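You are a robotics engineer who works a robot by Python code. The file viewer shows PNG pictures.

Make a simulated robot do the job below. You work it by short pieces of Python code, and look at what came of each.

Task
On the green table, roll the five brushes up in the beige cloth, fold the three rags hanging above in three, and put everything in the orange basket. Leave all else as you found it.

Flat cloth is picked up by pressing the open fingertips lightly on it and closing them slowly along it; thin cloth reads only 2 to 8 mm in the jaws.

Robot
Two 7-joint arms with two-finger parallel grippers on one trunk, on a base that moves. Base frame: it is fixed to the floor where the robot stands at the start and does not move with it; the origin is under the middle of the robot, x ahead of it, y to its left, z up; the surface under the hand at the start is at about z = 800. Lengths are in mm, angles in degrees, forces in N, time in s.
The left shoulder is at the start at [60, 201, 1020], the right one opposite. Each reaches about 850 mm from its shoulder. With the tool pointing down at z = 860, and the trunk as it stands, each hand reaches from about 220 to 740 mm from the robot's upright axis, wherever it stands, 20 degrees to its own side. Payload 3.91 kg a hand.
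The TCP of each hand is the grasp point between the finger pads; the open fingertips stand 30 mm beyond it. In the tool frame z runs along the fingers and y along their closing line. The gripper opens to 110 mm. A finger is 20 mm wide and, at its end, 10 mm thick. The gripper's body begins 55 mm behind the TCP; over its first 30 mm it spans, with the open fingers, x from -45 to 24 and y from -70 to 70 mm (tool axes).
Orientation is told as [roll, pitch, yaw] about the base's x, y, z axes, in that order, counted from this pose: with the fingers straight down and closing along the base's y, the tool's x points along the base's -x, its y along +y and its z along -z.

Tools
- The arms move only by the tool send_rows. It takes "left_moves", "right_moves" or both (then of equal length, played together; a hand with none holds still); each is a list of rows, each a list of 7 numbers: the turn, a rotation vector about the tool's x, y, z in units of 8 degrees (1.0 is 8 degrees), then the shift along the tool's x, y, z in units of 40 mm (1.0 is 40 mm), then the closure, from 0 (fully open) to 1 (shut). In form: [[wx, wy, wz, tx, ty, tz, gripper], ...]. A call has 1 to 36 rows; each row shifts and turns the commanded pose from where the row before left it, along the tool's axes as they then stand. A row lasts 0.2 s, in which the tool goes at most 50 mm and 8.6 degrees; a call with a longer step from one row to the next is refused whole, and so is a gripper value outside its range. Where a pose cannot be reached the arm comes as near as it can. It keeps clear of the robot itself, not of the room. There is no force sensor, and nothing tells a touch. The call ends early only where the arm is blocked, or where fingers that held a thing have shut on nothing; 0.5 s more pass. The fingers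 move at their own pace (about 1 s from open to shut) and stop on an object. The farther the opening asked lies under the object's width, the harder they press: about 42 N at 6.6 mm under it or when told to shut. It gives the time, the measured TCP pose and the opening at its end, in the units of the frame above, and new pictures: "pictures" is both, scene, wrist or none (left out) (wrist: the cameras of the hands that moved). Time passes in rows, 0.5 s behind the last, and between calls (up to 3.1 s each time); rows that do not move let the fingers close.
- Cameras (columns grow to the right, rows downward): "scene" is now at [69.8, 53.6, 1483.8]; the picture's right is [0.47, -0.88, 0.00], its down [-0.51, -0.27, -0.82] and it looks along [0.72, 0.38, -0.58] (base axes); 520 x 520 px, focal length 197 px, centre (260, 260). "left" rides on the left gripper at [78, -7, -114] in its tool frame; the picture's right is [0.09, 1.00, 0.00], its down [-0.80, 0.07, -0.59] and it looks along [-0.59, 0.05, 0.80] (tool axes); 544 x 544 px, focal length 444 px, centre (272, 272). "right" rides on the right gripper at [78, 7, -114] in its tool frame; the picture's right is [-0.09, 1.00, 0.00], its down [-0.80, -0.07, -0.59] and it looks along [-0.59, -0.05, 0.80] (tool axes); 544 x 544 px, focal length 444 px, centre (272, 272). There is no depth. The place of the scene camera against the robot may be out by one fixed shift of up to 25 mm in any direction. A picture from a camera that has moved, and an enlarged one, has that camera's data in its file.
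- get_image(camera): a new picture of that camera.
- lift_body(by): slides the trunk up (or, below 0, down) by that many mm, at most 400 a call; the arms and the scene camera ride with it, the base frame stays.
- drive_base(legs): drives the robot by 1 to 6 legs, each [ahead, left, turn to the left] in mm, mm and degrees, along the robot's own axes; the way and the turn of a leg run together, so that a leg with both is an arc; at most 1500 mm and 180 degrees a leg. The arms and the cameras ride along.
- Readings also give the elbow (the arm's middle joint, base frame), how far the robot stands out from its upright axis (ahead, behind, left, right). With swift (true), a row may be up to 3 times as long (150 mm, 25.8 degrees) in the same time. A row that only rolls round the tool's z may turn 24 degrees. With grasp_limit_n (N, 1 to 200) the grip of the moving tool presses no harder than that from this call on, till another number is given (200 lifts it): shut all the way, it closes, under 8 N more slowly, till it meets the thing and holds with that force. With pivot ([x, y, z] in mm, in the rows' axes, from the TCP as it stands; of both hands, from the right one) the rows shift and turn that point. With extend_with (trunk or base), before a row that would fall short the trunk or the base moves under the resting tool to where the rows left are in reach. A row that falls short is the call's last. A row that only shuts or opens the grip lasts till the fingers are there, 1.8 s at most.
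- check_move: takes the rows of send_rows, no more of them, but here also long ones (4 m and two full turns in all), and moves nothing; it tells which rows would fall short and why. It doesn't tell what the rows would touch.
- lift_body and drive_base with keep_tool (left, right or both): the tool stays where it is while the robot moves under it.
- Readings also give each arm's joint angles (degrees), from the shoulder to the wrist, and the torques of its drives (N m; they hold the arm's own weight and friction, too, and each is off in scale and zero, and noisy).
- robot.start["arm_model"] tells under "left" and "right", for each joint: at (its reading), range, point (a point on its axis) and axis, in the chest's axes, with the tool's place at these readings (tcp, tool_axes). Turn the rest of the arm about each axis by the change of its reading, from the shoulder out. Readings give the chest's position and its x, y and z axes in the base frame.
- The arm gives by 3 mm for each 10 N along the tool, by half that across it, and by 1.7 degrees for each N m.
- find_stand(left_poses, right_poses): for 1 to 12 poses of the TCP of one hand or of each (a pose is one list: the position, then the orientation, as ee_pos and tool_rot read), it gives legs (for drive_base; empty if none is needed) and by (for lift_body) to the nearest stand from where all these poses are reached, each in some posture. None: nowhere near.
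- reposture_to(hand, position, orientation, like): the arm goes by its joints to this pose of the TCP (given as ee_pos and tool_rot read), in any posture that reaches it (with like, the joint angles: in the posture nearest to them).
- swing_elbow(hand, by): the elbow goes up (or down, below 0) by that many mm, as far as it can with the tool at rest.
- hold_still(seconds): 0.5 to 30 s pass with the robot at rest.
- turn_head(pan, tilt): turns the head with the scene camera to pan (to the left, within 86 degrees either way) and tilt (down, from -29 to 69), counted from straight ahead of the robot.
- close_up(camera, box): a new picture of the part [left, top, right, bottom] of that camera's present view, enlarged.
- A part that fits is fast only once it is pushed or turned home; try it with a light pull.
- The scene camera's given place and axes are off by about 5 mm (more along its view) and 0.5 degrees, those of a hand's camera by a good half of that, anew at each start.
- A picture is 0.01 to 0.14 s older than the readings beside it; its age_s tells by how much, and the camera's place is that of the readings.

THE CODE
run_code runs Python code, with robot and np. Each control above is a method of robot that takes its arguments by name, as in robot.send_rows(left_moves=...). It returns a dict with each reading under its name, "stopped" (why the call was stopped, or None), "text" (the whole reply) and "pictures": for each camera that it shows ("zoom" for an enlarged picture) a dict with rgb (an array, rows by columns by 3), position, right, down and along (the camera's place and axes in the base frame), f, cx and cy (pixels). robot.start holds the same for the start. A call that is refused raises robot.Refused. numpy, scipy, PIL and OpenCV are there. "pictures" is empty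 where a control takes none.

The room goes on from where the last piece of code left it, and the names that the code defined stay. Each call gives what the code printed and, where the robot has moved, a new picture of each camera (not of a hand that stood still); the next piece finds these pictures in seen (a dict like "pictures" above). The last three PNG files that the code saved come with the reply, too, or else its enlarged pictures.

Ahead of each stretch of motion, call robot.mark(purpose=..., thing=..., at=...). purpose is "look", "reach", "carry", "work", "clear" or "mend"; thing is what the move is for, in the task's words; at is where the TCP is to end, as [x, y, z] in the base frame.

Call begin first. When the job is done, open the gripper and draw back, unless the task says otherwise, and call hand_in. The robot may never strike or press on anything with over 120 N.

Request:
begin()

```text
The code runs in /workdir/runs/start0.
time: 0.0
left_ee_pos: [301.7, 386.2, 999.2]
left_tool_rot: [-0.1, 0.0, 0.0]
left_width: 109.9
left_joint angles: [21.2, -5.3, -3.0, 114.0, -20.6, 64.3, -16.4]
left_joint torques: [-1.19, -5.76, 1.69, -5.9, 0.01, 0.0, 0.0]
left_elbow: [31.0, 306.0, 1340.0]
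right_ee_pos: [306.7, 34.0, 999.3]
right_tool_rot: [-0.1, 0.1, 0.0]
right_width: 109.9
right_joint angles: [-44.9, 25.7, 5.2, 107.1, -16.8, 64.0, 59.6]
right_joint torques: [-2.82, -8.96, 1.51, -6.37, 0.03, 0.0, -0.05]
right_elbow: [164.0, -208.0, 1342.0]
trunk travel left (down, up): [-464.0, 126.0]
robot x, y, heading: [-1.6, -2.9, 0.0]
stands out: [360.0, 290.0, 460.0, 300.0]
chest position: [1.0, 0.9, 1020.1]
chest axes: [[1.0, 0.0, -0.001], [0.0, 1.0, -0.0009], [0.001, 0.0009, 1.0]]
head pan, tilt: [28.0, 35.1]
at 0 s; pictures: scene, right, left
```

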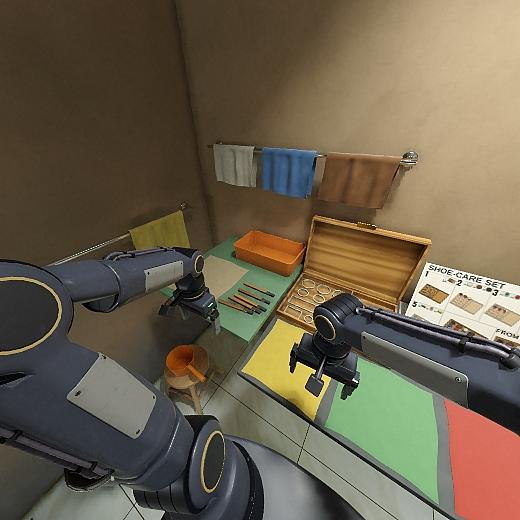

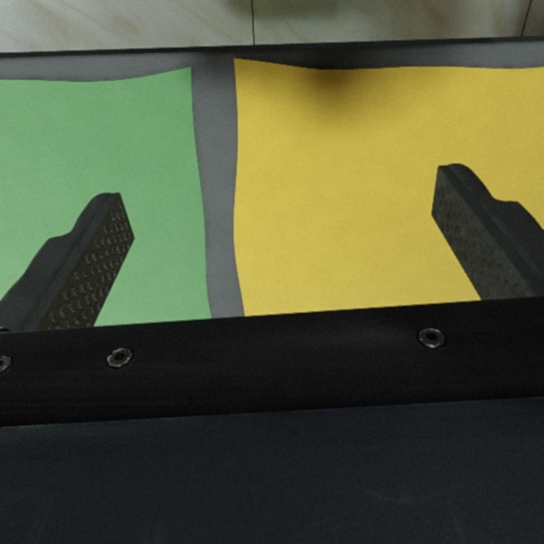

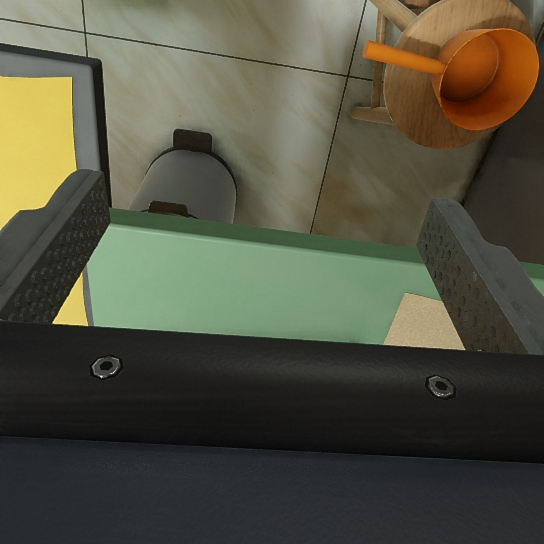

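```python
import json
from PIL import Image
print(robot.start.keys())
print(robot.start['text'] if 'text' in robot.start else '')
print(json.dumps(robot.start['arm_model'],default=str))
for k,p in robot.start['pictures'].items():
    print(k,{a:(np.round(b,4).tolist() if a!='rgb' else b.shape) for a,b in p.items() if b is not None})
z1=robot.close_up(camera='scene',box=[170,210,320,360])
z2=robot.close_up(camera='scene',box=[190,100,430,260])
print(z1['text'])
```

```text
dict_keys(['stopped', 'text', 'time', 'left_ee_pos', 'left_tool_rot', 'left_width', 'left_joint angles', 'left_joint torques', 'left_elbow', 'right_ee_pos', 'right_tool_rot', 'right_width', 'right_joint angles', 'right_joint torques', 'right_elbow', 'trunk travel left (down, up)', 'robot x, y, heading', 'stands out', 'chest position', 'chest axes', 'head pan, tilt', 'pictures', 'arm_model'])
time: 0.0
left_ee_pos: [301.7, 386.2, 999.2]
left_tool_rot: [-0.1, 0.0, 0.0]
left_width: 109.9
left_joint angles: [21.2, -5.3, -3.0, 114.0, -20.6, 64.3, -16.4]
left_joint torques: [-1.19, -5.76, 1.69, -5.9, 0.01, 0.0, 0.0]
left_elbow: [31.0, 306.0, 1340.0]
right_ee_pos: [306.7, 34.0, 999.3]
right_tool_rot: [-0.1, 0.1, 0.0]
right_width: 109.9
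right_joint angles: [-44.9, 25.7, 5.2, 107.1, -16.8, 64.0, 59.6]
right_joint torques: [-2.82, -8.96, 1.51, -6.37, 0.03, 0.0, -0.05]
right_elbow: [164.0, -208.0, 1342.0]
trunk travel left (down, up): [-464.0, 126.0]
robot x, y, heading: [-1.6, -2.9, 0.0]
stands out: [360.0, 290.0, 460.0, 300.0]
chest position: [1.0, 0.9, 1020.1]
chest axes: [[1.0, 0.0, -0.001], [0.0, 1.0, -0.0009], [0.001, 0.0009, 1.0]]
head pan, tilt: [28.0, 35.1]
{"left": {"at": [21.21, -5.3, -3.02, 113.97, -20.6, 64.29, -16.38], "range": [[-129.0, 129.0], [-84.0, 118.0], [-147.0, 147.0], [2.0, 152.0], [-164.0, 164.0], [-115.0, 115.0], [-172.0, 172.0]], "point": [[59.1, 145.5, -150.8], [59.0, 200.5, 0.5], [50.1, 231.9, 96.5], [29.5, 305.0, 320.5], [115.9, 330.4, 277.4], [299.4, 384.4, 185.6], [299.5, 384.4, 115.6]], "axis": [[-0.001, 0.3421, 0.9397], [-0.3614, 0.876, -0.3193], [0.0871, -0.3092, -0.947], [-0.4098, 0.8553, -0.317], [-0.8651, -0.2542, 0.4324], [-0.2818, 0.9595, 0.0003], [-0.0014, -0.0007, 1.0]], "slides": [false, false, false, false, false, false, false], "tcp": [299.7, 384.5, -19.4], "tool_axes": [[-1.0, 0.0001, -0.0014], [0.0001, 1.0, 0.0007], [0.0014, 0.0007, -1.0]]}, "right": {"at": [-44.95, 25.74, 5.24, 107.09, -16.76, 64.02, 59.57], "range": [[-129.0, 129.0], [-84.0, 118.0], [-147.0, 147.0], [2.0, 152.0], [-164.0, 164.0], [-115.0, 115.0], [-172.0, 172.0]], "point": [[59.1, -147.0, -151.0], [59.0, -202.3, 0.1], [90.0, -204.5, 96.6], [162.5, -209.6, 321.8], [208.0, -132.2, 278.1], [304.6, 32.3, 185.2], [304.6, 32.3, 115.2]], "axis": [[0.001, 0.3437, -0.9391], [-0.7067, 0.6647, 0.2426], [0.3064, -0.0215, 0.9517], [-0.762, 0.5937, 0.2587], [0.4553, 0.7752, -0.4379], [-0.8624, 0.5062, -0.0006], [0.0006, -0.0001, -1.0]], "slides": [false, false, false, false, false, false, false], "tcp": [304.7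, 32.3, -19.8], "tool_axes": [[-1.0, -0.0003, -0.0006], [-0.0003, 1.0, -0.0001], [0.0006, -0.0001, -1.0]]}}
scene {'position': [69.8, 53.6, 1483.8], 'right': [0.4702, -0.8826, 0.0003], 'down': [-0.5085, -0.2712, -0.8173], 'along': [0.7214, 0.3841, -0.5763], 'f': 197.4, 'cx': 260.0, 'cy': 260.0, 'age_s': 0.047, 'rgb': (520, 520, 3)}
right {'position': [229.1, 40.9, 1112.8], 'right': [0.0895, 0.9959, -0.0014], 'down': [0.8033, -0.0713, 0.5914], 'along': [0.589, -0.054, -0.8064], 'f': 443.5, 'cx': 272.0, 'cy': 272.0, 'age_s': 0.028, 'rgb': (544, 544, 3)}
left {'position': [224.9, 379.6, 1111.8], 'right': [-0.0861, 0.9963, 0.0004], 'down': [0.803, 0.0691, 0.592], 'along': [0.5898, 0.0512, -0.806], 'f': 443.5, 'cx': 272.0, 'cy': 272.0, 'age_s': 0.017, 'rgb': (544, 544, 3)}
3.47 times; it has an f, cx and cy of its own
at 0 s; pictures: 002_zoom.png, 003_zoom.png
```

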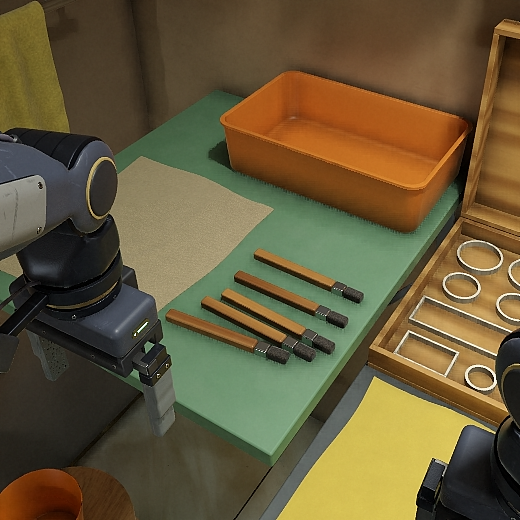

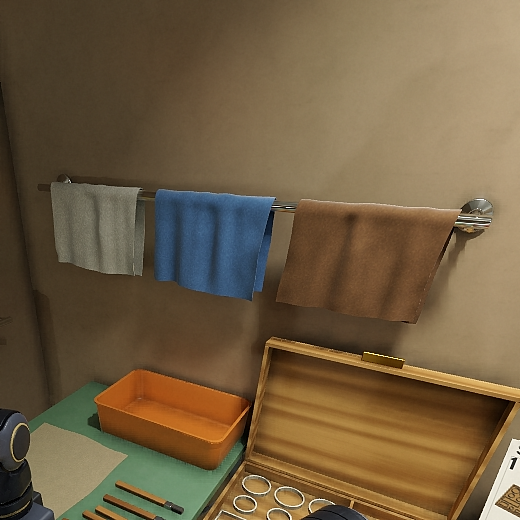

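```python
import cv2
from scipy.spatial.transform import Rotation as Rot
np.set_printoptions(precision=1,suppress=True,linewidth=160)
def ray(p,u,v):
    d=np.array(p['along'])+np.array(p['right'])*(u-p['cx'])/p['f']+np.array(p['down'])*(v-p['cy'])/p['f']
    return np.array(p['position'],float),d/np.linalg.norm(d)
def onz(p,u,v,z):
    o,d=ray(p,u,v); return o+d*(z-o[2])/d[2]
def onx(p,u,v,x):
    o,d=ray(p,u,v); return o+d*(x-o[0])/d[0]
def proj(p,P):
    q=np.array(P,float)-np.array(p['position']); w=q@np.array(p['along'])
    return np.array([p['cx']+p['f']*(q@np.array(p['right']))/w, p['cy']+p['f']*(q@np.array(p['down']))/w])
def tri(*obs):
    A=np.zeros((3,3));b=np.zeros(3);rs=[]
    for p,u,v in obs:
        o,d=ray(p,u,v);M=np.eye(3)-np.outer(d,d);A+=M;b+=M@o;rs.append((o,M))
    X=np.linalg.solve(A,b)
    return X,[round(float(np.linalg.norm(M@(X-o))),1) for o,M in rs]
def save(p,name,s=1):
    im=Image.fromarray(np.asarray(p['rgb']).astype(np.uint8))
    if s!=1: im=im.resize((int(im.width*s),int(im.height*s)),Image.LANCZOS)
    im.save(name)
S0=robot.start['pictures']
Z1=z1['pictures']['zoom'];Z2=z2['pictures']['zoom']
for z in (780,800,820,840,860):
    print(z,'corner',onz(Z1,272,457,z),'far',onz(Z1,217,90,z),'cloth',onz(Z1,274,208,z),onz(Z1,141,156,z), 'L edge',onz(S0['left'],110,222,z),onz(S0['left'],420,262,z), 'cl',onz(S0['left'],404,292,z))
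z3=robot.close_up(camera='scene',box=[130,190,290,420])
z4=robot.close_up(camera='scene',box=[200,260,290,350])
z5=robot.close_up(camera='left',box=[0,0,544,400])
```

```text
780 corner [441.3 302.2 780. ] far [1129.6  850.1  780. ] cloth [832.5 531.4 780. ] [850.9 828.1 780. ] L edge [426.6 257.8 780. ] [444.8 534.4 780. ] cl [480.6 529.  780. ]
800 corner [430.7 295.1 800. ] far [1099.5  827.5  800. ] cloth [810.9 517.8 800. ] [828.7 806.1 800. ] L edge [414.5 265.1 800. ] [431.6 525.  800. ] cl [465.2 520.  800. ]
820 corner [420.2 288.1 820. ] far [1069.4  804.9  820. ] cloth [789.2 504.2 820. ] [806.5 784.1 820. ] L edge [402.3 272.5 820. ] [418.3 515.7 820. ] cl [449.7 511.  820. ]
840 corner [409.6 281.  840. ] far [1039.2  782.2  840. ] cloth [767.5 490.6 840. ] [784.3 762.1 840. ] L edge [390.2 279.8 840. ] [405.  506.4 840. ] cl [434.3 502.  840. ]
860 corner [399.1 273.9 860. ] far [1009.1  759.6  860. ] cloth [745.8 477.1 860. ] [762.1 740.1 860. ] L edge [378.  287.1 860. ] [391.8 497.1 860. ] cl [418.9 493.  860. ]
at 0 s; pictures: 004_zoom.png, 005_zoom.png, 006_zoom.png
```

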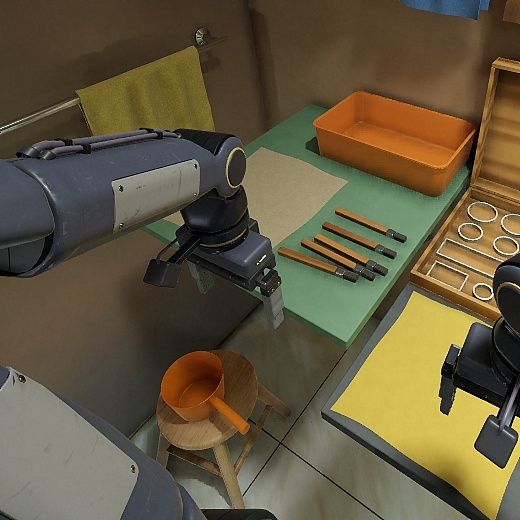

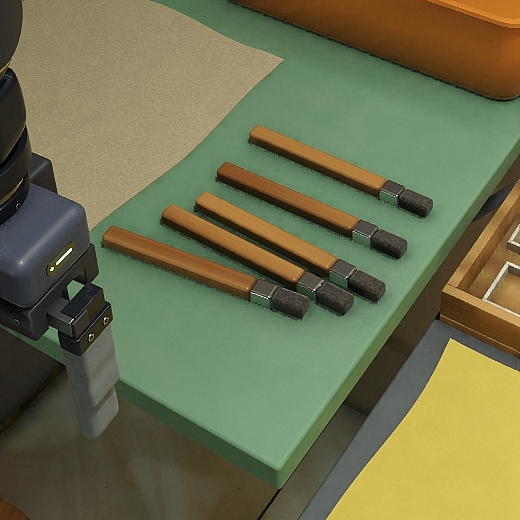

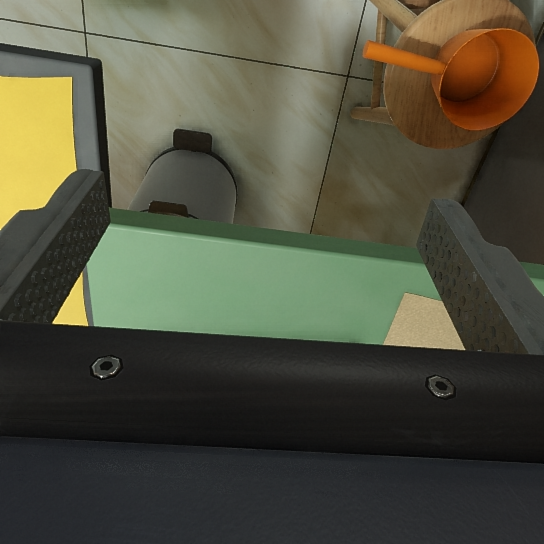

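```python
robot.mark(purpose="look",thing="floor and green table",at=[301.7,386.2,999.2])
r=robot.turn_head(pan=62,tilt=52)
A1=r['pictures']['scene']; save(A1,'a.png',2)
print(r['text'])
print(A1['position'])
```

```text
time: 1.4
left_ee_pos: [301.8, 386.6, 999.4]
left_tool_rot: [-0.1, 0.1, 0.0]
left_width: 109.9
left_joint angles: [21.2, -5.2, -3.1, 113.8, -20.5, 64.4, -16.5]
left_joint torques: [-1.16, -5.73, 1.67, -5.66, 0.0, -0.04, -0.01]
left_elbow: [31.0, 306.0, 1340.0]
right_ee_pos: [306.5, 33.8, 999.2]
right_tool_rot: [-0.2, 0.1, 0.0]
right_width: 109.9
right_joint angles: [-44.9, 25.7, 5.2, 107.1, -16.7, 64.1, 59.6]
right_joint torques: [-2.84, -9.11, 1.46, -6.34, 0.02, 0.02, -0.02]
right_elbow: [164.0, -208.0, 1342.0]
trunk travel left (down, up): [-464.0, 126.0]
robot x, y, heading: [-1.6, -2.9, 0.0]
stands out: [360.0, 290.0, 460.0, 300.0]
chest position: [1.0, 0.9, 1020.1]
chest axes: [[1.0, 0.0, -0.001], [0.0, 1.0, -0.0009], [0.001, 0.0009, 1.0]]
head pan, tilt: [62.0, 52.0]
[  15.    83.1 1453.5]
at 1 s; pictures: scene, a.png
```

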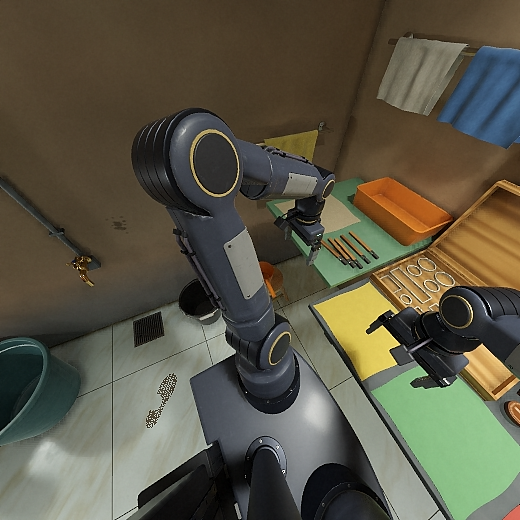

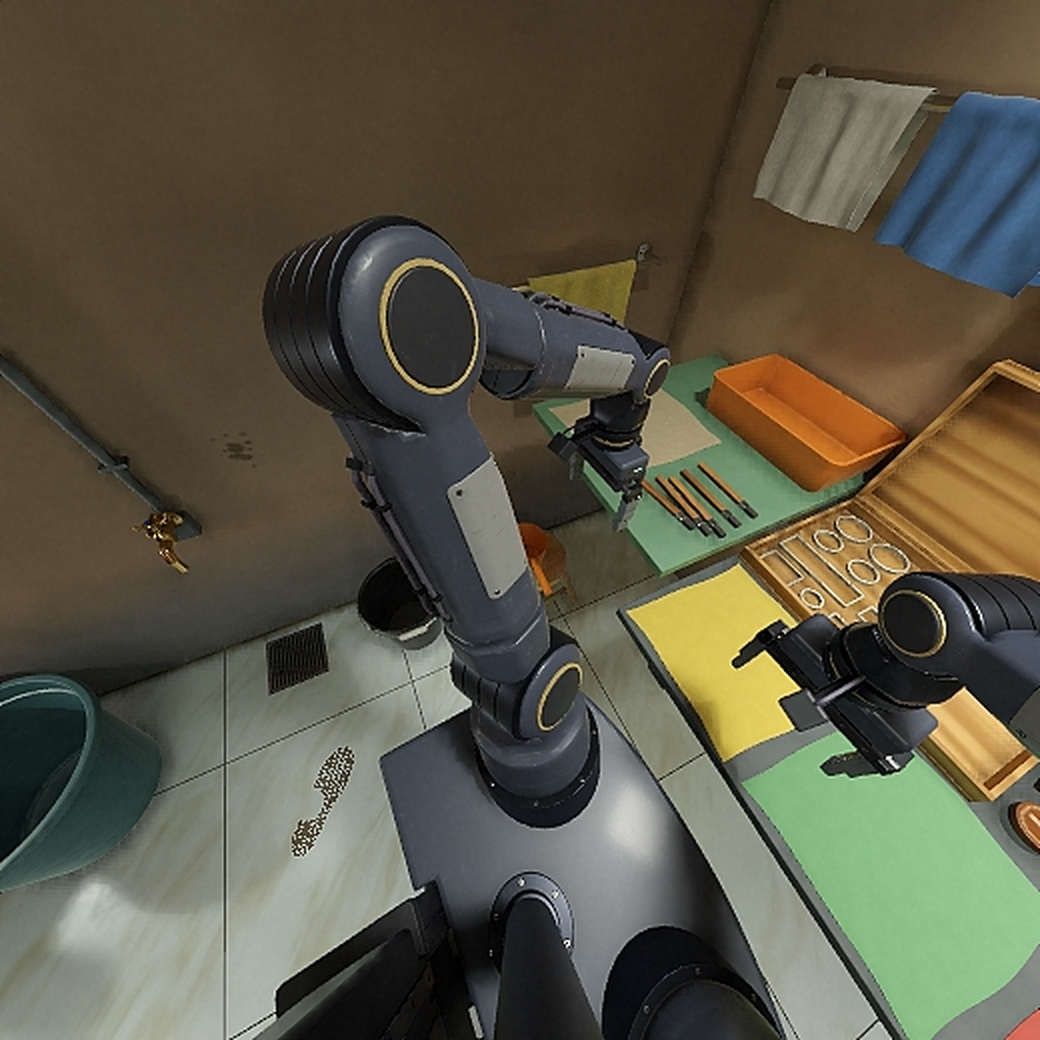

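```python
Z3=z3['pictures']['zoom'];Z4=z4['pictures']['zoom'];L0=S0['left'];R0=S0['right'];SC0=S0['scene']
print('pan handle',tri((L0,365,50),(Z3,245,430)))
print('yellow corner',tri((L0,72,77),(Z3,331,409)))
print('grey table corner',tri((L0,101,59),(Z3,321,413)))
print('yellow corner2',tri((R0,235,58),(A1,363,380)),tri((R0,235,58),(SC0,313,421)))
print('green corner2',tri((R0,191,67),(A1,371,391)),tri((R0,191,67),(SC0,326,426)))
for nm,(u,v) in dict(wall1=(60,345),wall2=(170,305),wall3=(285,262),bucket=(203,322),bucket2=(218,318),stoolleg=(287,303),tub=(80,385)).items():
    print(nm,onz(A1,u,v,0))
print('stool leg',onz(Z3,290,413,0),onz(L0,353,113,0),onz(Z3,240,510,0))
b1=robot.close_up(camera='scene',box=[250,150,470,370])
b2=robot.close_up(camera='scene',box=[360,10,520,170])
b3=robot.close_up(camera='scene',box=[160,230,320,390])
```

```text
pan handle (array([333.8, 515. , 439.1]), [5.7, 5.7])
yellow corner (array([311.9, 257.5, 815.1]), [10.1, 10.1])
grey table corner (array([303.9, 272.1, 802. ]), [11.5, 11.5])
yellow corner2 (array([268.7,  21.1, 890. ]), [1.1, 1.1]) (array([261.5,  22.3, 932.3]), [1.6, 1.6])
green corner2 (array([272.6,  -3.7, 880.7]), [1.0, 1.0]) (array([268.8,  -2.5, 916.6]), [7.0, 7.0])
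wall1 [-1042.3  1074.9     0. ]
wall2 [-296.2 1019.     0. ]
wall3 [739.3 953.5   0. ]
bucket [-108.1  763.5    0. ]
bucket2 [  2.1 739.8   0. ]
stoolleg [531.9 597.8   0. ]
tub [-912.7  737.1    0. ]
stool leg [558.8 613.4   0. ] [537.4 607.2   0. ] [289.2 580.5   0. ]
at 1 s; pictures: 009_zoom.png, 010_zoom.png, 011_zoom.png
```

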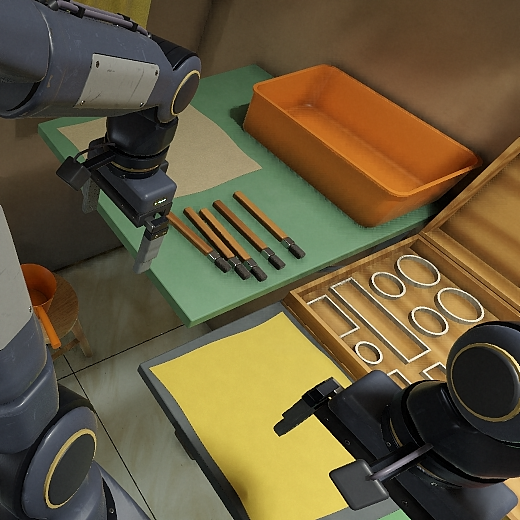

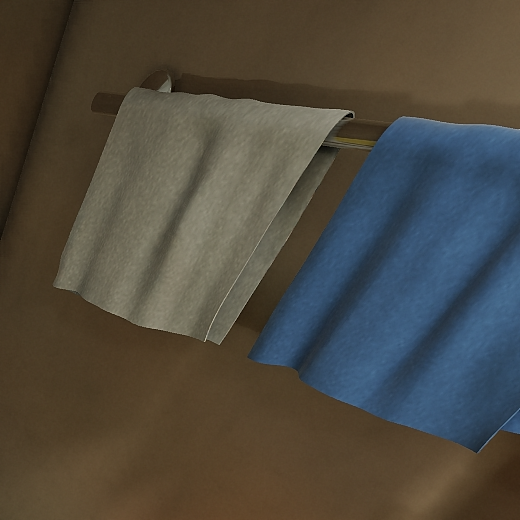

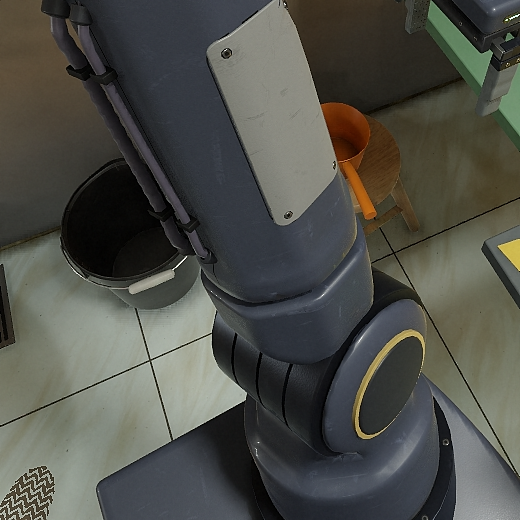

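```python
def Rtool(rpy):
    return Rot.from_euler('xyz',rpy,degrees=True).as_matrix()@np.diag([-1.,1,-1])
def tips(pos,rpy,w):
    R=Rtool(rpy);out={}
    for sy in (-1,1):
        for sx in (-1,1):
            for k,yy in (('in',w/2),('out',w/2+10)):
                out[(sy,sx,k)]=np.array(pos)+R@np.array([sx*10,sy*yy,30])
    return out
from PIL import ImageDraw
def overlay(p,pts,name,s=2,col='red'):
    im=Image.fromarray(np.asarray(p['rgb']).astype(np.uint8)); im=im.resize((im.width*s,im.height*s),Image.LANCZOS)
    d=ImageDraw.Draw(im)
    for P in pts:
        u,v=proj(p,P)*s; d.ellipse([u-2,v-2,u+2,v+2],fill=col)
    im.save(name)
c1=robot.close_up(camera='scene',box=[260,195,347,282])['pictures']['zoom']
c2=robot.close_up(camera='scene',box=[360,305,460,405])['pictures']['zoom']
TL=tips(r['left_ee_pos'],r['left_tool_rot'],109.9);TR=tips(r['right_ee_pos'],r['right_tool_rot'],109.9)
overlay(c1,TL.values(),'a.png');overlay(c2,TR.values(),'b.png');overlay(L0,tips(robot.start['left_ee_pos'],robot.start['left_tool_rot'],109.9).values(),'c.png')
```

```text
at 1 s; pictures: a.png, b.png, c.png
```

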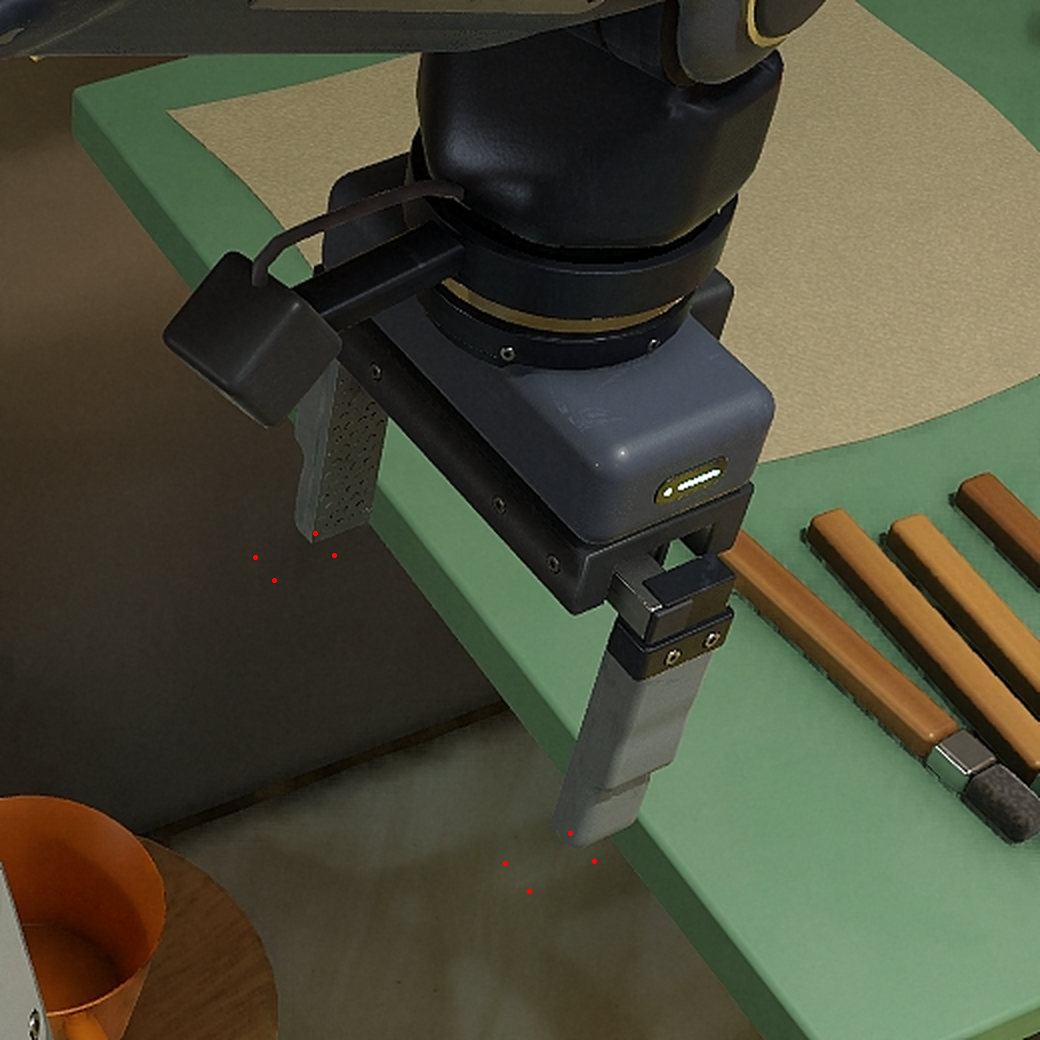

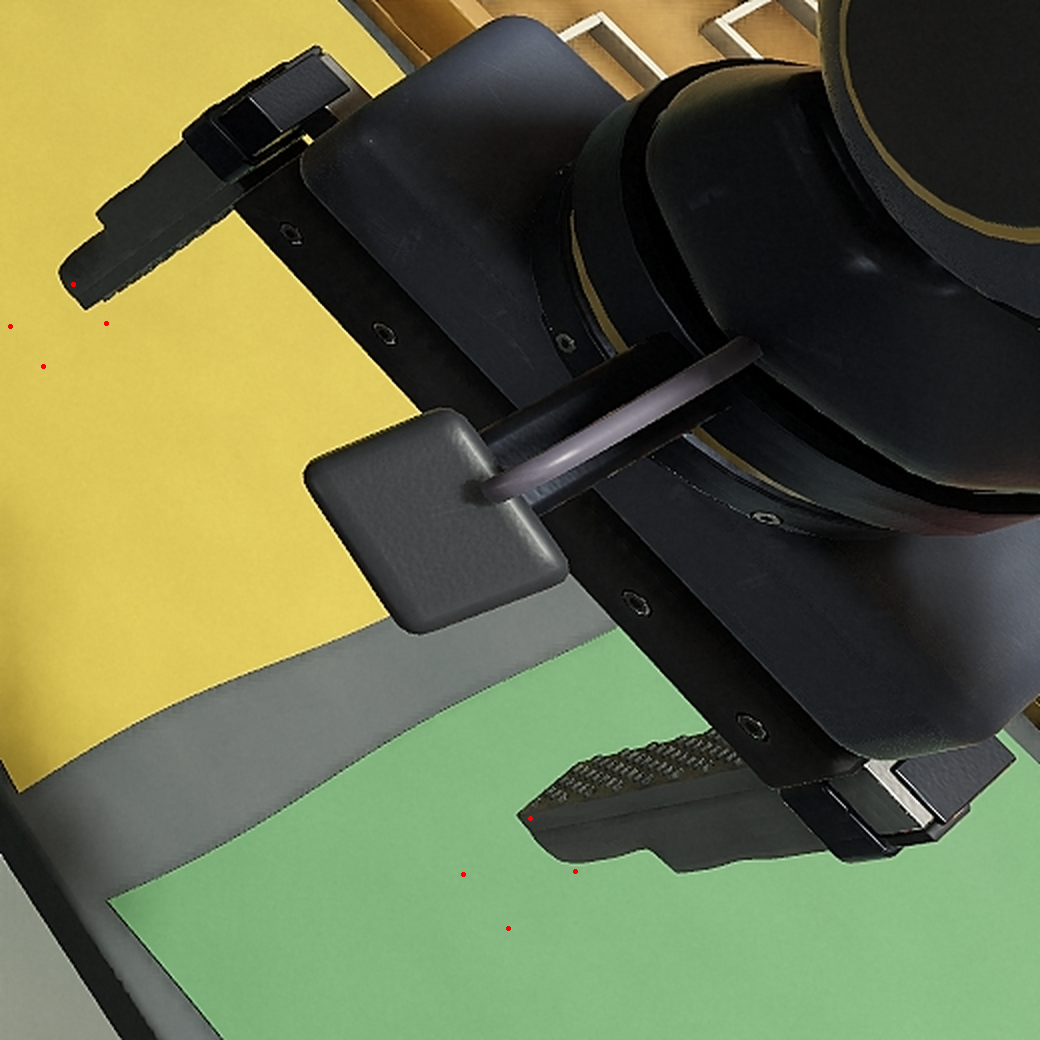

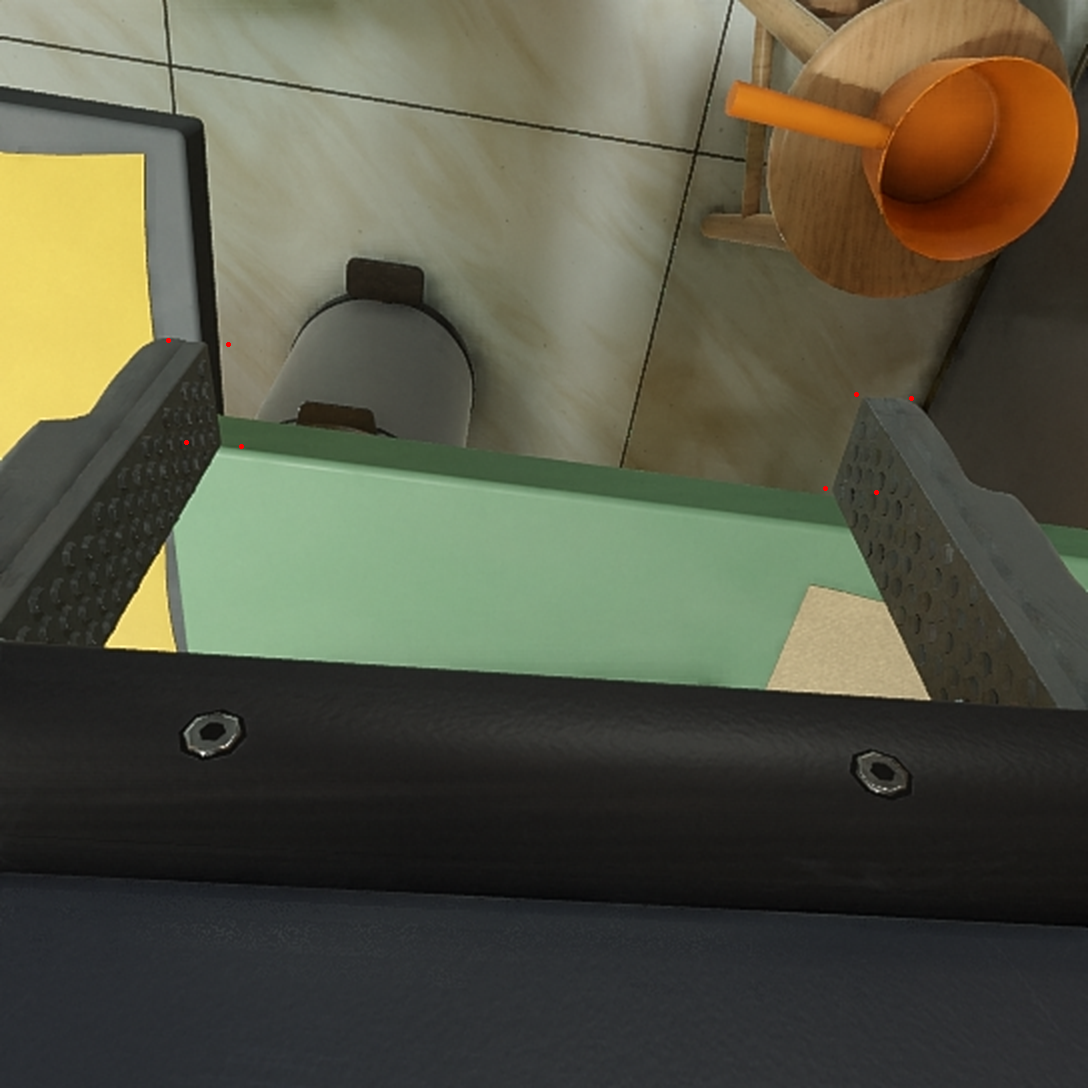

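```python
from scipy.optimize import least_squares
def corr(p,x):
    q=dict(p); B=np.array([p['right'],p['down'],p['along']],float).T
    B2=B@Rot.from_rotvec(np.radians(x[3:6])).as_matrix()
    q['position']=np.array(p['position'],float)+x[:3]; q['right'],q['down'],q['along']=B2.T
    return q
TL0=tips(robot.start['left_ee_pos'],robot.start['left_tool_rot'],109.9)
known=[(c1,TL[(1,1,'in')],(313/2,543/2)),(c1,TL[(1,-1,'in')],(371/2,519/2)),(c1,TL[(-1,1,'in')],(555/2,830/2)),
       (c2,TR[(1,1,'in')],(86/2,309/2)),(c2,TR[(-1,1,'in')],(518/2,816/2))]
overlay(Z4,TL0.values(),'a.png'); overlay(Z3,TL0.values(),'b.png'); overlay(R0,tips(robot.start['right_ee_pos'],robot.start['right_tool_rot'],109.9).values(),'c.png')
```

```text
at 1 s; pictures: a.png, b.png, c.png
```

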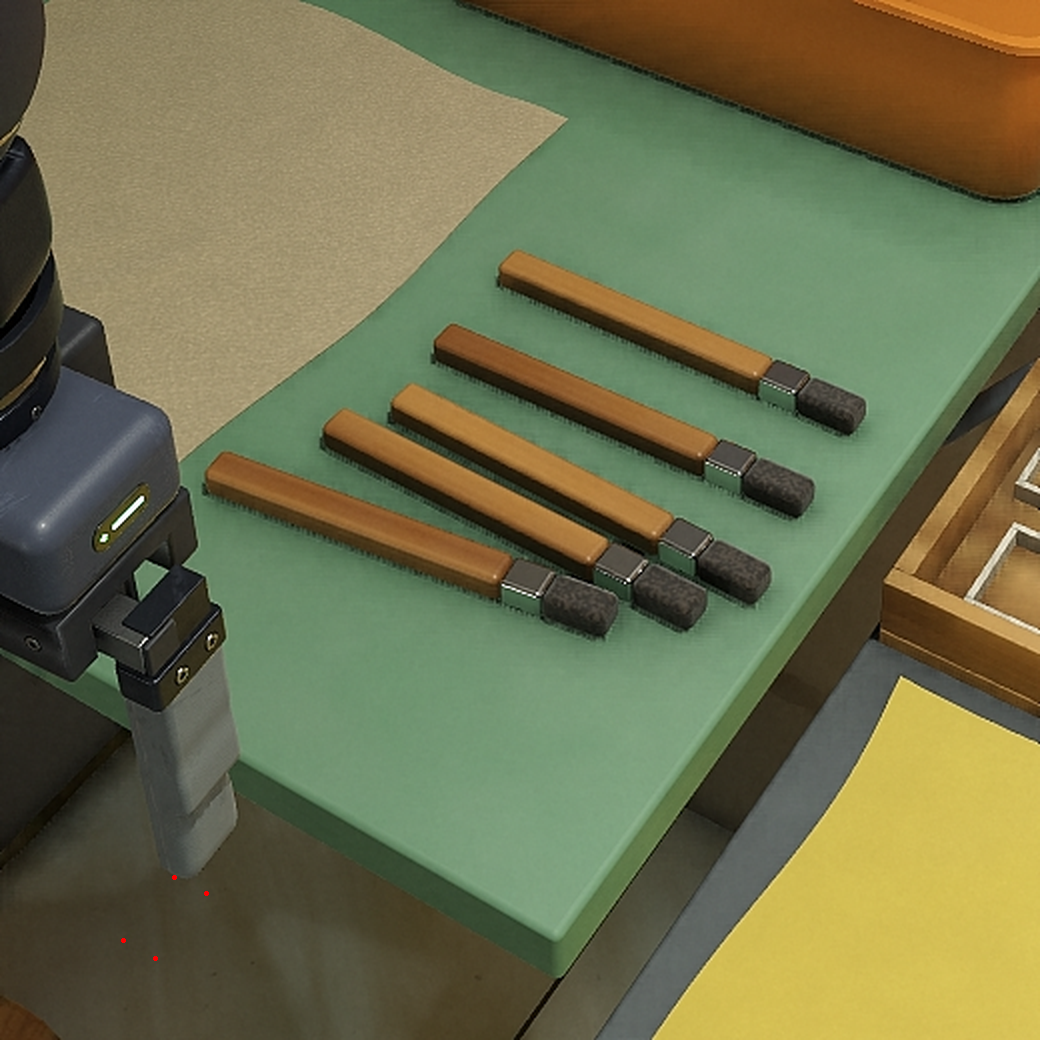

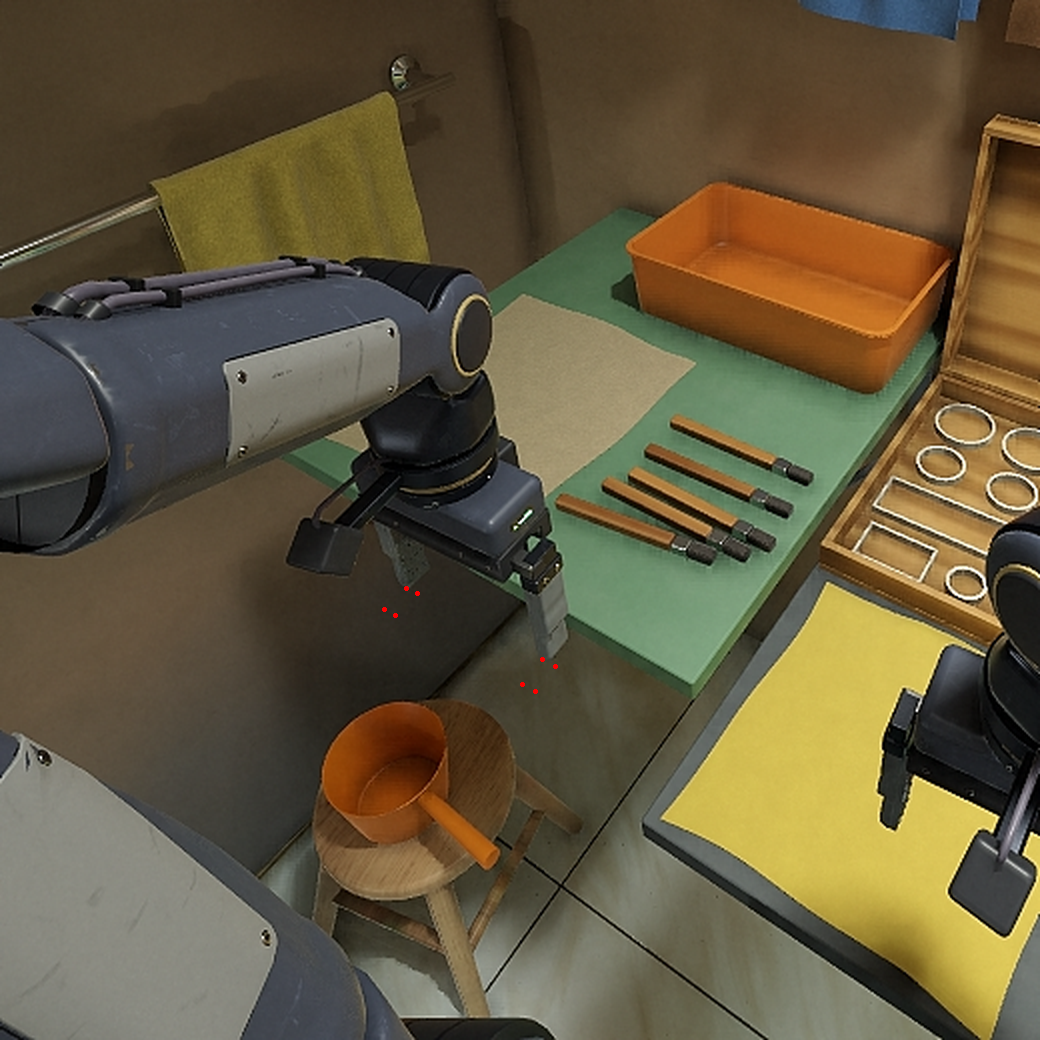

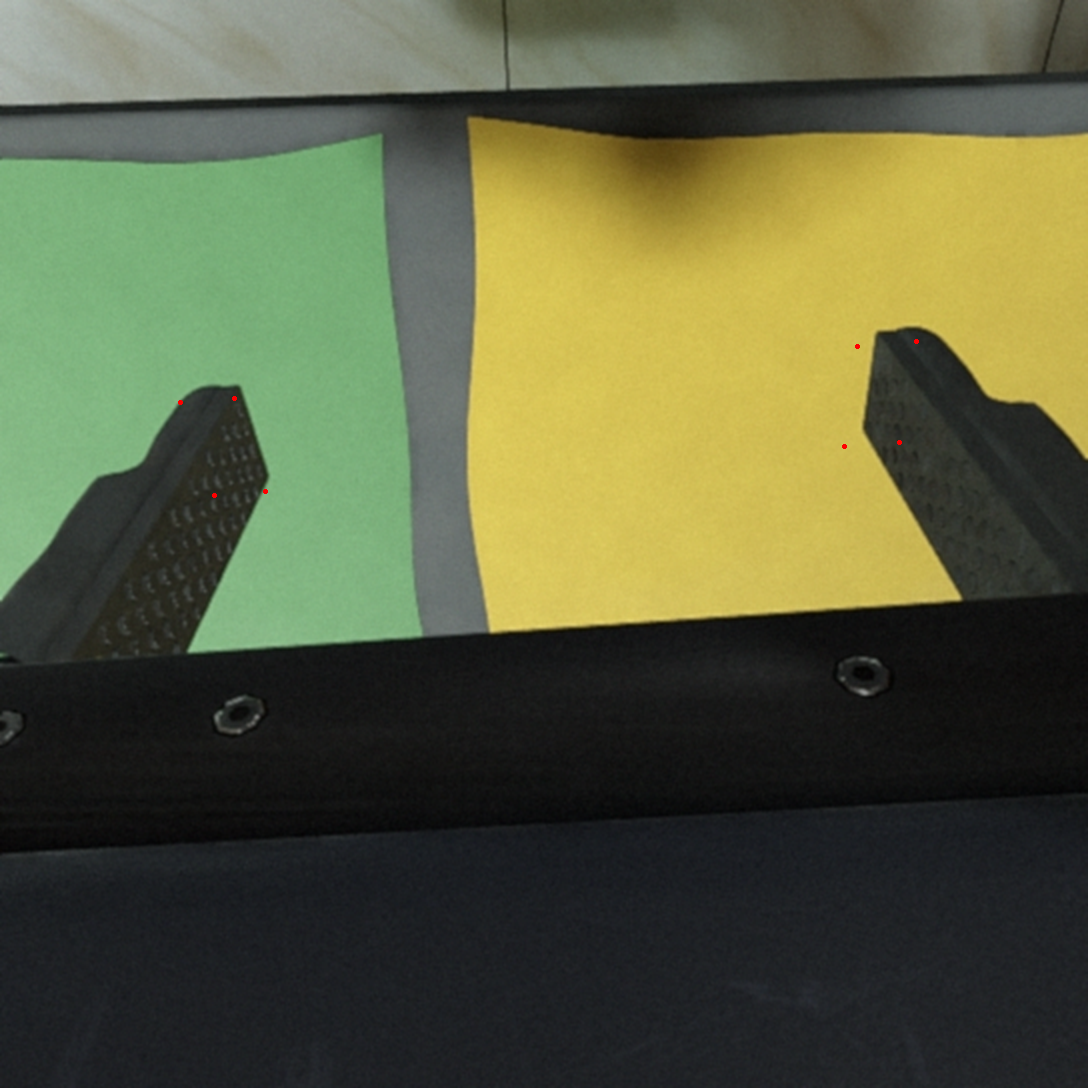

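```python
B1=b1['pictures']['zoom'];B2=b2['pictures']['zoom'];B3=b3['pictures']['zoom']
TR0=tips(robot.start['right_ee_pos'],robot.start['right_tool_rot'],109.9)
def corr(p,cam,X):
    i={'scene':0,'left':6,'right':12}[cam]; x=X[i:i+6]
    q=dict(p); B=np.array([p['right'],p['down'],p['along']],float).T
    B2=B@Rot.from_rotvec(np.radians(x[3:6])).as_matrix()
    q['position']=np.array(p['position'],float)+B@x[:3]+(X[18:21] if cam=='scene' else 0); q['right'],q['down'],q['along']=B2.T
    return q
KN=[(c1,'scene',TL[(1,1,'in')],(313/2,543/2),1),(c1,'scene',TL[(1,-1,'in')],(371/2,519/2),1),(c1,'scene',TL[(-1,1,'in')],(555/2,830/2),.5),
    (c2,'scene',TR[(1,1,'in')],(86/2,309/2),1),(c2,'scene',TR[(-1,1,'in')],(518/2,816/2),1),
    (Z3,'scene',TL0[(1,1,'in')],(406/2,587/2),1),(Z3,'scene',TL0[(1,-1,'in')],(428/2,567/2),1),(Z4,'scene',TL0[(-1,1,'in')],(163/2,862/2),.5)]
for P,T,cam,uv in ((L0,TL0,'left',[(206,344),(220,447),(865,397),(833,490)]),(R0,TR0,'right',[(240,386),(268,478),(877,331),(864,429)])):
    for k,(u,v) in zip([(-1,1,'in'),(-1,-1,'in'),(1,1,'in'),(1,-1,'in')],uv): KN.append((P,cam,T[k],(u/2,v/2),1))
# free points: name -> (plane, [(pic,cam,u,v)])
FP={'tile':('floor',[(L0,'left',693/2,153/2),(Z3,'scene',561/2,885/2),(B3,'scene',394,254)]),
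 'ycorner':('grey',[(L0,'left',144/2,154/2),(Z3,'scene',661/2,819/2),(B1,'scene',149,369)]),
 'ycorner2':('grey',[(R0,'right',468/2,117/2),(c2,'scene',20/2,793/2)]),
 'gcorner2':('grey',[(R0,'right',382/2,134/2),(c2,'scene',108/2,901/2)]),
 'ycorner3':('grey',[(Z4,'scene',901/2,677/2),(B1,'scene',283,312)]),
 'tcorner':('green',[(Z4,'scene',556/2,937/2),(B1,'scene',190,320)]),
 'ccornerFR':('green',[(Z4,'scene',568/2,119/2),(B1,'scene',263,168)]),
 'handle':(None,[(L0,'left',733/2,100/2),(Z3,'scene',489/2,857/2),(B3,'scene',370,214)]),
}
def bundle():
    names=list(FP)
    x0=np.concatenate([np.zeros(21),[800,830]]+[tri(*[(p,u,v) for p,c,u,v in FP[n][1]])[0] for n in names])
    def res(x):
        X=x[:21]; out=[x[0:3]/np.array([4,4,7]),x[3:6]/.5,x[6:9]/3,x[9:12]/.3,x[12:15]/3,x[15:18]/.3,x[18:21]/14]
        for p,cam,P,uv,w in KN:
            q=corr(p,cam,X); d=np.linalg.norm(P-q['position'])
            out.append((proj(q,P)-uv)*d/q['f']*w/1.0)
        for i,n in enumerate(names):
            P=x[23+3*i:26+3*i]; pl,ob=FP[n]
            if pl: out.append([(P[2]-{'floor':0,'grey':x[21],'green':x[22]}[pl])/1.])
            for p,cam,u,v in ob:
                q=corr(p,cam,X); d=np.linalg.norm(P-q['position'])
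                out.append((proj(q,P)-(u,v))*d/q['f']/(0.5+d/q['f']*1.0))
        return np.concatenate(out)
    s=least_squares(res,x0); C=np.linalg.inv(s.jac.T@s.jac); sd=np.sqrt(np.diag(C))
    print('cost',s.cost,'X',np.round(s.x[:21],2),'planes',s.x[21:23],sd[21:23])
    for i,n in enumerate(names): print(n,s.x[23+3*i:26+3*i],sd[23+3*i:26+3*i])
    return s
sol=bundle(); XC=sol.x[:21]
print(np.round(sol.fun,1))
```

```text
cost 13.81778937891316 X [  0.7   1.5  -4.8   0.1   0.3  -0.1   0.9  -1.2   6.2  -0.1   0.1  -0.   -1.9   1.9   3.2  -0.1  -0.    0.1 -15.5   2.  -10.1] planes [797.2 842.6] [ 2.7 17.4]
tile [458.9 576.6  -0. ] [3.2 3.2 1. ]
ycorner [308.  256.7 797.2] [1.3 1.1 2.6]
ycorner2 [289.    8.5 797.2] [1.3 0.9 2.9]
gcorner2 [291.3 -20.4 797.2] [1.3 0.9 2.9]
ycorner3 [561.9 234.1 797.2] [2.7 1.5 2.9]
tcorner [389.2 276.7 842.5] [ 9.8  6.  17.4]
ccornerFR [739.7 477.  842.6] [19.7 11.9 17.4]
handle [339.1 531.8 383.3] [ 3.5  4.8 12.5]
[ 0.2  0.4 -0.7  0.2  0.6 -0.1  0.3 -0.4  2.1 -0.2  0.2 -0.1 -0.6  0.6  1.1 -0.3 -0.1  0.2 -1.1  0.1 -0.7 -0.4 -0.5  0.2 -0.5 -1.  -1.4  1.   1.6 -0.6 -0.8
  1.   0.5  0.3  0.  -1.5 -0.   0.4 -0.3  0.7  0.2 -0.4 -0.5 -0.6  0.4 -0.1 -0.5  0.5  0.3 -0.2 -0.4 -0.5  0.7 -0.  -0.1  0.2 -0.1  0.6  0.1 -0.4 -0.  -0.1
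  0.2 -0.3  0.3  0.  -0.   0.   0.1  0.1 -0.1  0.1 -0.   0.1 -0.1  0.1  0.   0.   0.1 -0.1 -0.2  0.1 -0.  -0.6 -0.2  0.8  0.8  0.   0.2 -0.4 -0.5  0.5  0.2
 -0.2  0.1 -0.1  0.3  0.1]
at 1 s; pictures: none, as the robot has not moved
```

```python
def C(p,cam='scene'): return corr(p,cam,XC)
H=843
z3c,z1c,z2c,b1c,b2c,b3c,a1c,l0c,z4c,c1c=C(Z3),C(Z1),C(Z2),C(B1),C(B2),C(B3),C(A1),C(L0,'left'),C(Z4),C(c1)
print('stool leg',onz(z3c,290,413,0),onz(l0c,353,113,0),'near leg',onz(z3c,240,510,0))
for z in (330,360,400): print('seat',z,[onz(z3c,u/2,v/2,z)[:2] for u,v in ((315,830),(390,900),(515,770),(450,700))],[onz(l0c,u/2,v/2,z)[:2] for u,v in ((768,180),(890,297))])
for z in (250,300): print('bucket',z,[onz(b3c,u,v,z)[:2] for u,v in ((62,225),(130,283),(190,258),(120,160))])
print('bucket foot',onz(b3c,150,308,0),onz(b3c,200,280,0))
print('wall',onz(b3c,0,245,0),onz(b3c,420,92,0),onz(l0c,480,165,0))
print('table',onz(c1c,75/2,90/2,H),onz(z1c,217,90,H),onz(z4c,556/2,937/2,H),onz(z1c,455,185,H))
print('cloth',onz(c1c,167/2,110/2,H),onz(z1c,141,156,H),onz(z1c,274,208,H),onz(l0c,404,293,H))
for z in (930,950): print('basket',z,[onz(z1c,u,v,z)[:2] for u,v in ((220,120),(288,70),(474,124),(416,190))])
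print('basket foot',onz(z1c,234,170,H),onz(z1c,410,232,H))
print('chest',[onz(a1c,u/2,v/2,860)[:2] for u,v in ((382,757),(470,707),(600,715),(680,800),(740,910),(780,1020))])
print('rag grey BL',tri((z2c,57,262),(b2c,54,285)),'BR',tri((z2c,134,276),(b2c,205,341)),'blue BL',tri((z2c,156,280),(b2c,248,357)),'BR',tri((z2c,253,301),(b2c,477,452)),'rail end',tri((z2c,39,188),(b2c,92,102)))
for x in (850,900,950): print(x,[onx(z2c,u,v,x)[1:] for u,v in ((39,188),(52,184),(141,188),(157,191),(275,198),(299,200),(460,210),(492,222),(57,262),(134,276),(156,280),(253,301),(277,301),(415,323))])
```

```text
stool leg [543.2 603.5   0. ] [539.8 608.2   0. ] near leg [274.9 571.6   0. ]
seat 330 [array([277.2, 764.1]), array([263.6, 624.7]), array([450.1, 596.4]), array([484.8, 739.6])] [array([404.9, 584.5]), array([494.3, 718. ])]
seat 360 [array([271.2, 745.5]), array([258. , 609.7]), array([439.7, 582.1]), array([473.4, 721.6])] [array([398. , 576.7]), array([484. , 704.9])]
seat 400 [array([263.3, 720.6]), array([250.6, 589.8]), array([425.7, 563.2]), array([458.2, 697.6])] [array([388.9, 566.2]), array([470.3, 687.5])]
bucket 250 [array([-187.5,  863.2]), array([-102.6,  678.9]), array([ 17.7, 672.7]), array([-36.1, 960.3])]
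bucket 300 [array([-179.7,  830.5]), array([-98.4, 653.9]), array([ 16.9, 648. ]), array([-34.7, 923.5])]
bucket foot [-101.6  725.3    0. ] [ 22.9 733.9   0. ]
wall [-371.7 1043.8   -0. ] [788.2 963.7   0. ] [643.5 967.3   0. ]
table [423.5 803.7 843. ] [1008.7  764.1  843. ] [389.  275.8 843. ] [924.8 257.3 843. ]
cloth [450.8 773.9 843. ] [757.1 744.5 843. ] [740.3 478.3 843. ] [431.7 500.  843. ]
basket 930 [array([797.5, 606.5]), array([997.8, 598.1]), array([973. , 253.8]), array([768.8, 271.7])]
basket 950 [array([770.1, 586.2]), array([963. , 578.1]), array([939.2, 246.4]), array([742.5, 263.7])]
basket foot [795.8 585.8 843. ] [784.  278.1 843. ]
chest [array([-121.5,  227. ]), array([  1.8, 228.4]), array([153.7, 135.8]), array([184.5,  12.3]), array([174.7, -91.1]), array([ 150.3, -162.8])]
rag grey BL (array([ 859.2,  724. , 1231.6]), [0.2, 0.2]) BR (array([ 881.6,  533.9, 1219.7]), [0.0, 0.0]) blue BL (array([ 928.4,  505.1, 1204.9]), [1.6, 1.6]) BR (array([ 927.2,  278.5, 1192.5]), [1.4, 1.4]) rail end (array([ 971.8,  847.3, 1366.3]), [1.6, 1.6])
850 [array([ 741.3, 1379.6]), array([ 705.7, 1388.4]), array([ 496.9, 1391. ]), array([ 463.3, 1387.7]), array([ 245.3, 1388.4]), array([ 206.3, 1387.7]), array([ -17.3, 1387.9]), array([ -60.1, 1375.8]), array([ 716.6, 1234.5]), array([ 515.6, 1229.4]), array([ 463.6, 1228. ]), array([ 257.6, 1216.6]), array([ 213.4, 1223.4]), array([ -13.6, 1222.3])]
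900 [array([ 784.4, 1373.6]), array([ 746.5, 1382.9]), array([ 524.7, 1385.7]), array([ 489. , 1382.3]), array([ 257.3, 1383. ]), array([ 215.9, 1382.2]), array([ -21.7, 1382.5]), array([ -67.1, 1369.6]), array([ 758.1, 1219.4]), array([ 544.5, 1214. ]), array([ 489.3, 1212.6]), array([ 270.5, 1200.4]), array([ 223.4, 1207.7]), array([ -17.7, 1206.5])]
950 [array([ 827.4, 1367.6]), array([ 787.3, 1377.5]), array([ 552.5, 1380.4]), array([ 514.7, 1376.8]), array([ 269.4, 1377.5]), array([ 225.5, 1376.7]), array([ -26.1, 1377. ]), array([ -74.2, 1363.4]), array([ 799.6, 1204.4]), array([ 573.5, 1198.6]), array([ 515. , 1197.1]), array([ 283.3, 1184.2]), array([ 233.5, 1191.9]), array([ -21.9, 1190.7])]
at 1 s; pictures: none, as the robot has not moved
```

```python
def plane(p,a,b):
    o,d1=ray(p,*a);_,d2=ray(p,*b);n=np.cross(d1,d2);return n/np.linalg.norm(n),o
def line_at_z(pl1,pl2,z):
    A=np.array([pl1[0],pl2[0],[0,0,1]]);return np.linalg.solve(A,[pl1[0]@pl1[1],pl2[0]@pl2[1],z])
p1=plane(z3c,(440/2,893/2),(476/2,1015/2)); p2=plane(l0c,(818/2,45/2),(765/2,2/2))
print([line_at_z(p1,p2,z) for z in (0,150,300)])
p1=plane(z3c,(520/2,782/2),(575/2,825/2)); p2=plane(l0c,(780/2,231/2),(708/2,224/2))
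print([line_at_z(p1,p2,z) for z in (0,150,300)])
br=[((222,459),(605,608)),((338,415),(692,598)),((407,391),(758,572)),((450,331),(802,486)),((514,258),(853,403))]
for a,b in br:
    A=onz(z4c,a[0]/2,a[1]/2,H+13);B=onz(z4c,b[0]/2,b[1]/2,H+13);print(A,B,np.linalg.norm(A-B))
print('width',onz(z4c,773/2,358/2,H+13),onz(z4c,757/2,377/2,H+13),onz(z4c,756/2,395/2,H))
for x in (800,850,900): print('lid',onx(z2c,271,338,x),onx(z2c,519,385,x))
print('box corner',onz(z4c,883/2,640/2,797), onz(z3c,940/2,400/2,797))
```

```text
[array([294. , 609.1,   0. ]), array([287.4, 582.8, 150. ]), array([280.7, 556.5, 300. ])]
[array([536.9, 575.4,   0. ]), array([495.3, 596.9, 150. ]), array([453.7, 618.4, 300. ])]
[490.3 477.5 856. ] [496.4 319.5 856. ] 158.14565872925056
[528.7 452.9 856. ] [514.2 295.2 856. ] 158.35702799430302
[551.3 437.1 856. ] [535.1 280.3 856. ] 157.65990370110126
[586.7 440.6 856. ] [578.4 284.  856. ] 156.74840234004952
[635.  440.9 856. ] [625.2 285.1 856. ] 156.07237919033855
width [632.6 322.4 856. ] [620.5 323.3 856. ] [623.5 324.9 843. ]
lid [ 800.   202.6 1172. ] [ 800.  -168.6 1171.6]
lid [ 850.   212.6 1151.8] [ 850.  -183.4 1151.4]
lid [ 900.   222.6 1131.5] [ 900.  -198.1 1131.1]
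box corner [574.2 246.8 797. ] [862.2 221.8 797. ]
at 1 s; pictures: none, as the robot has not moved
```

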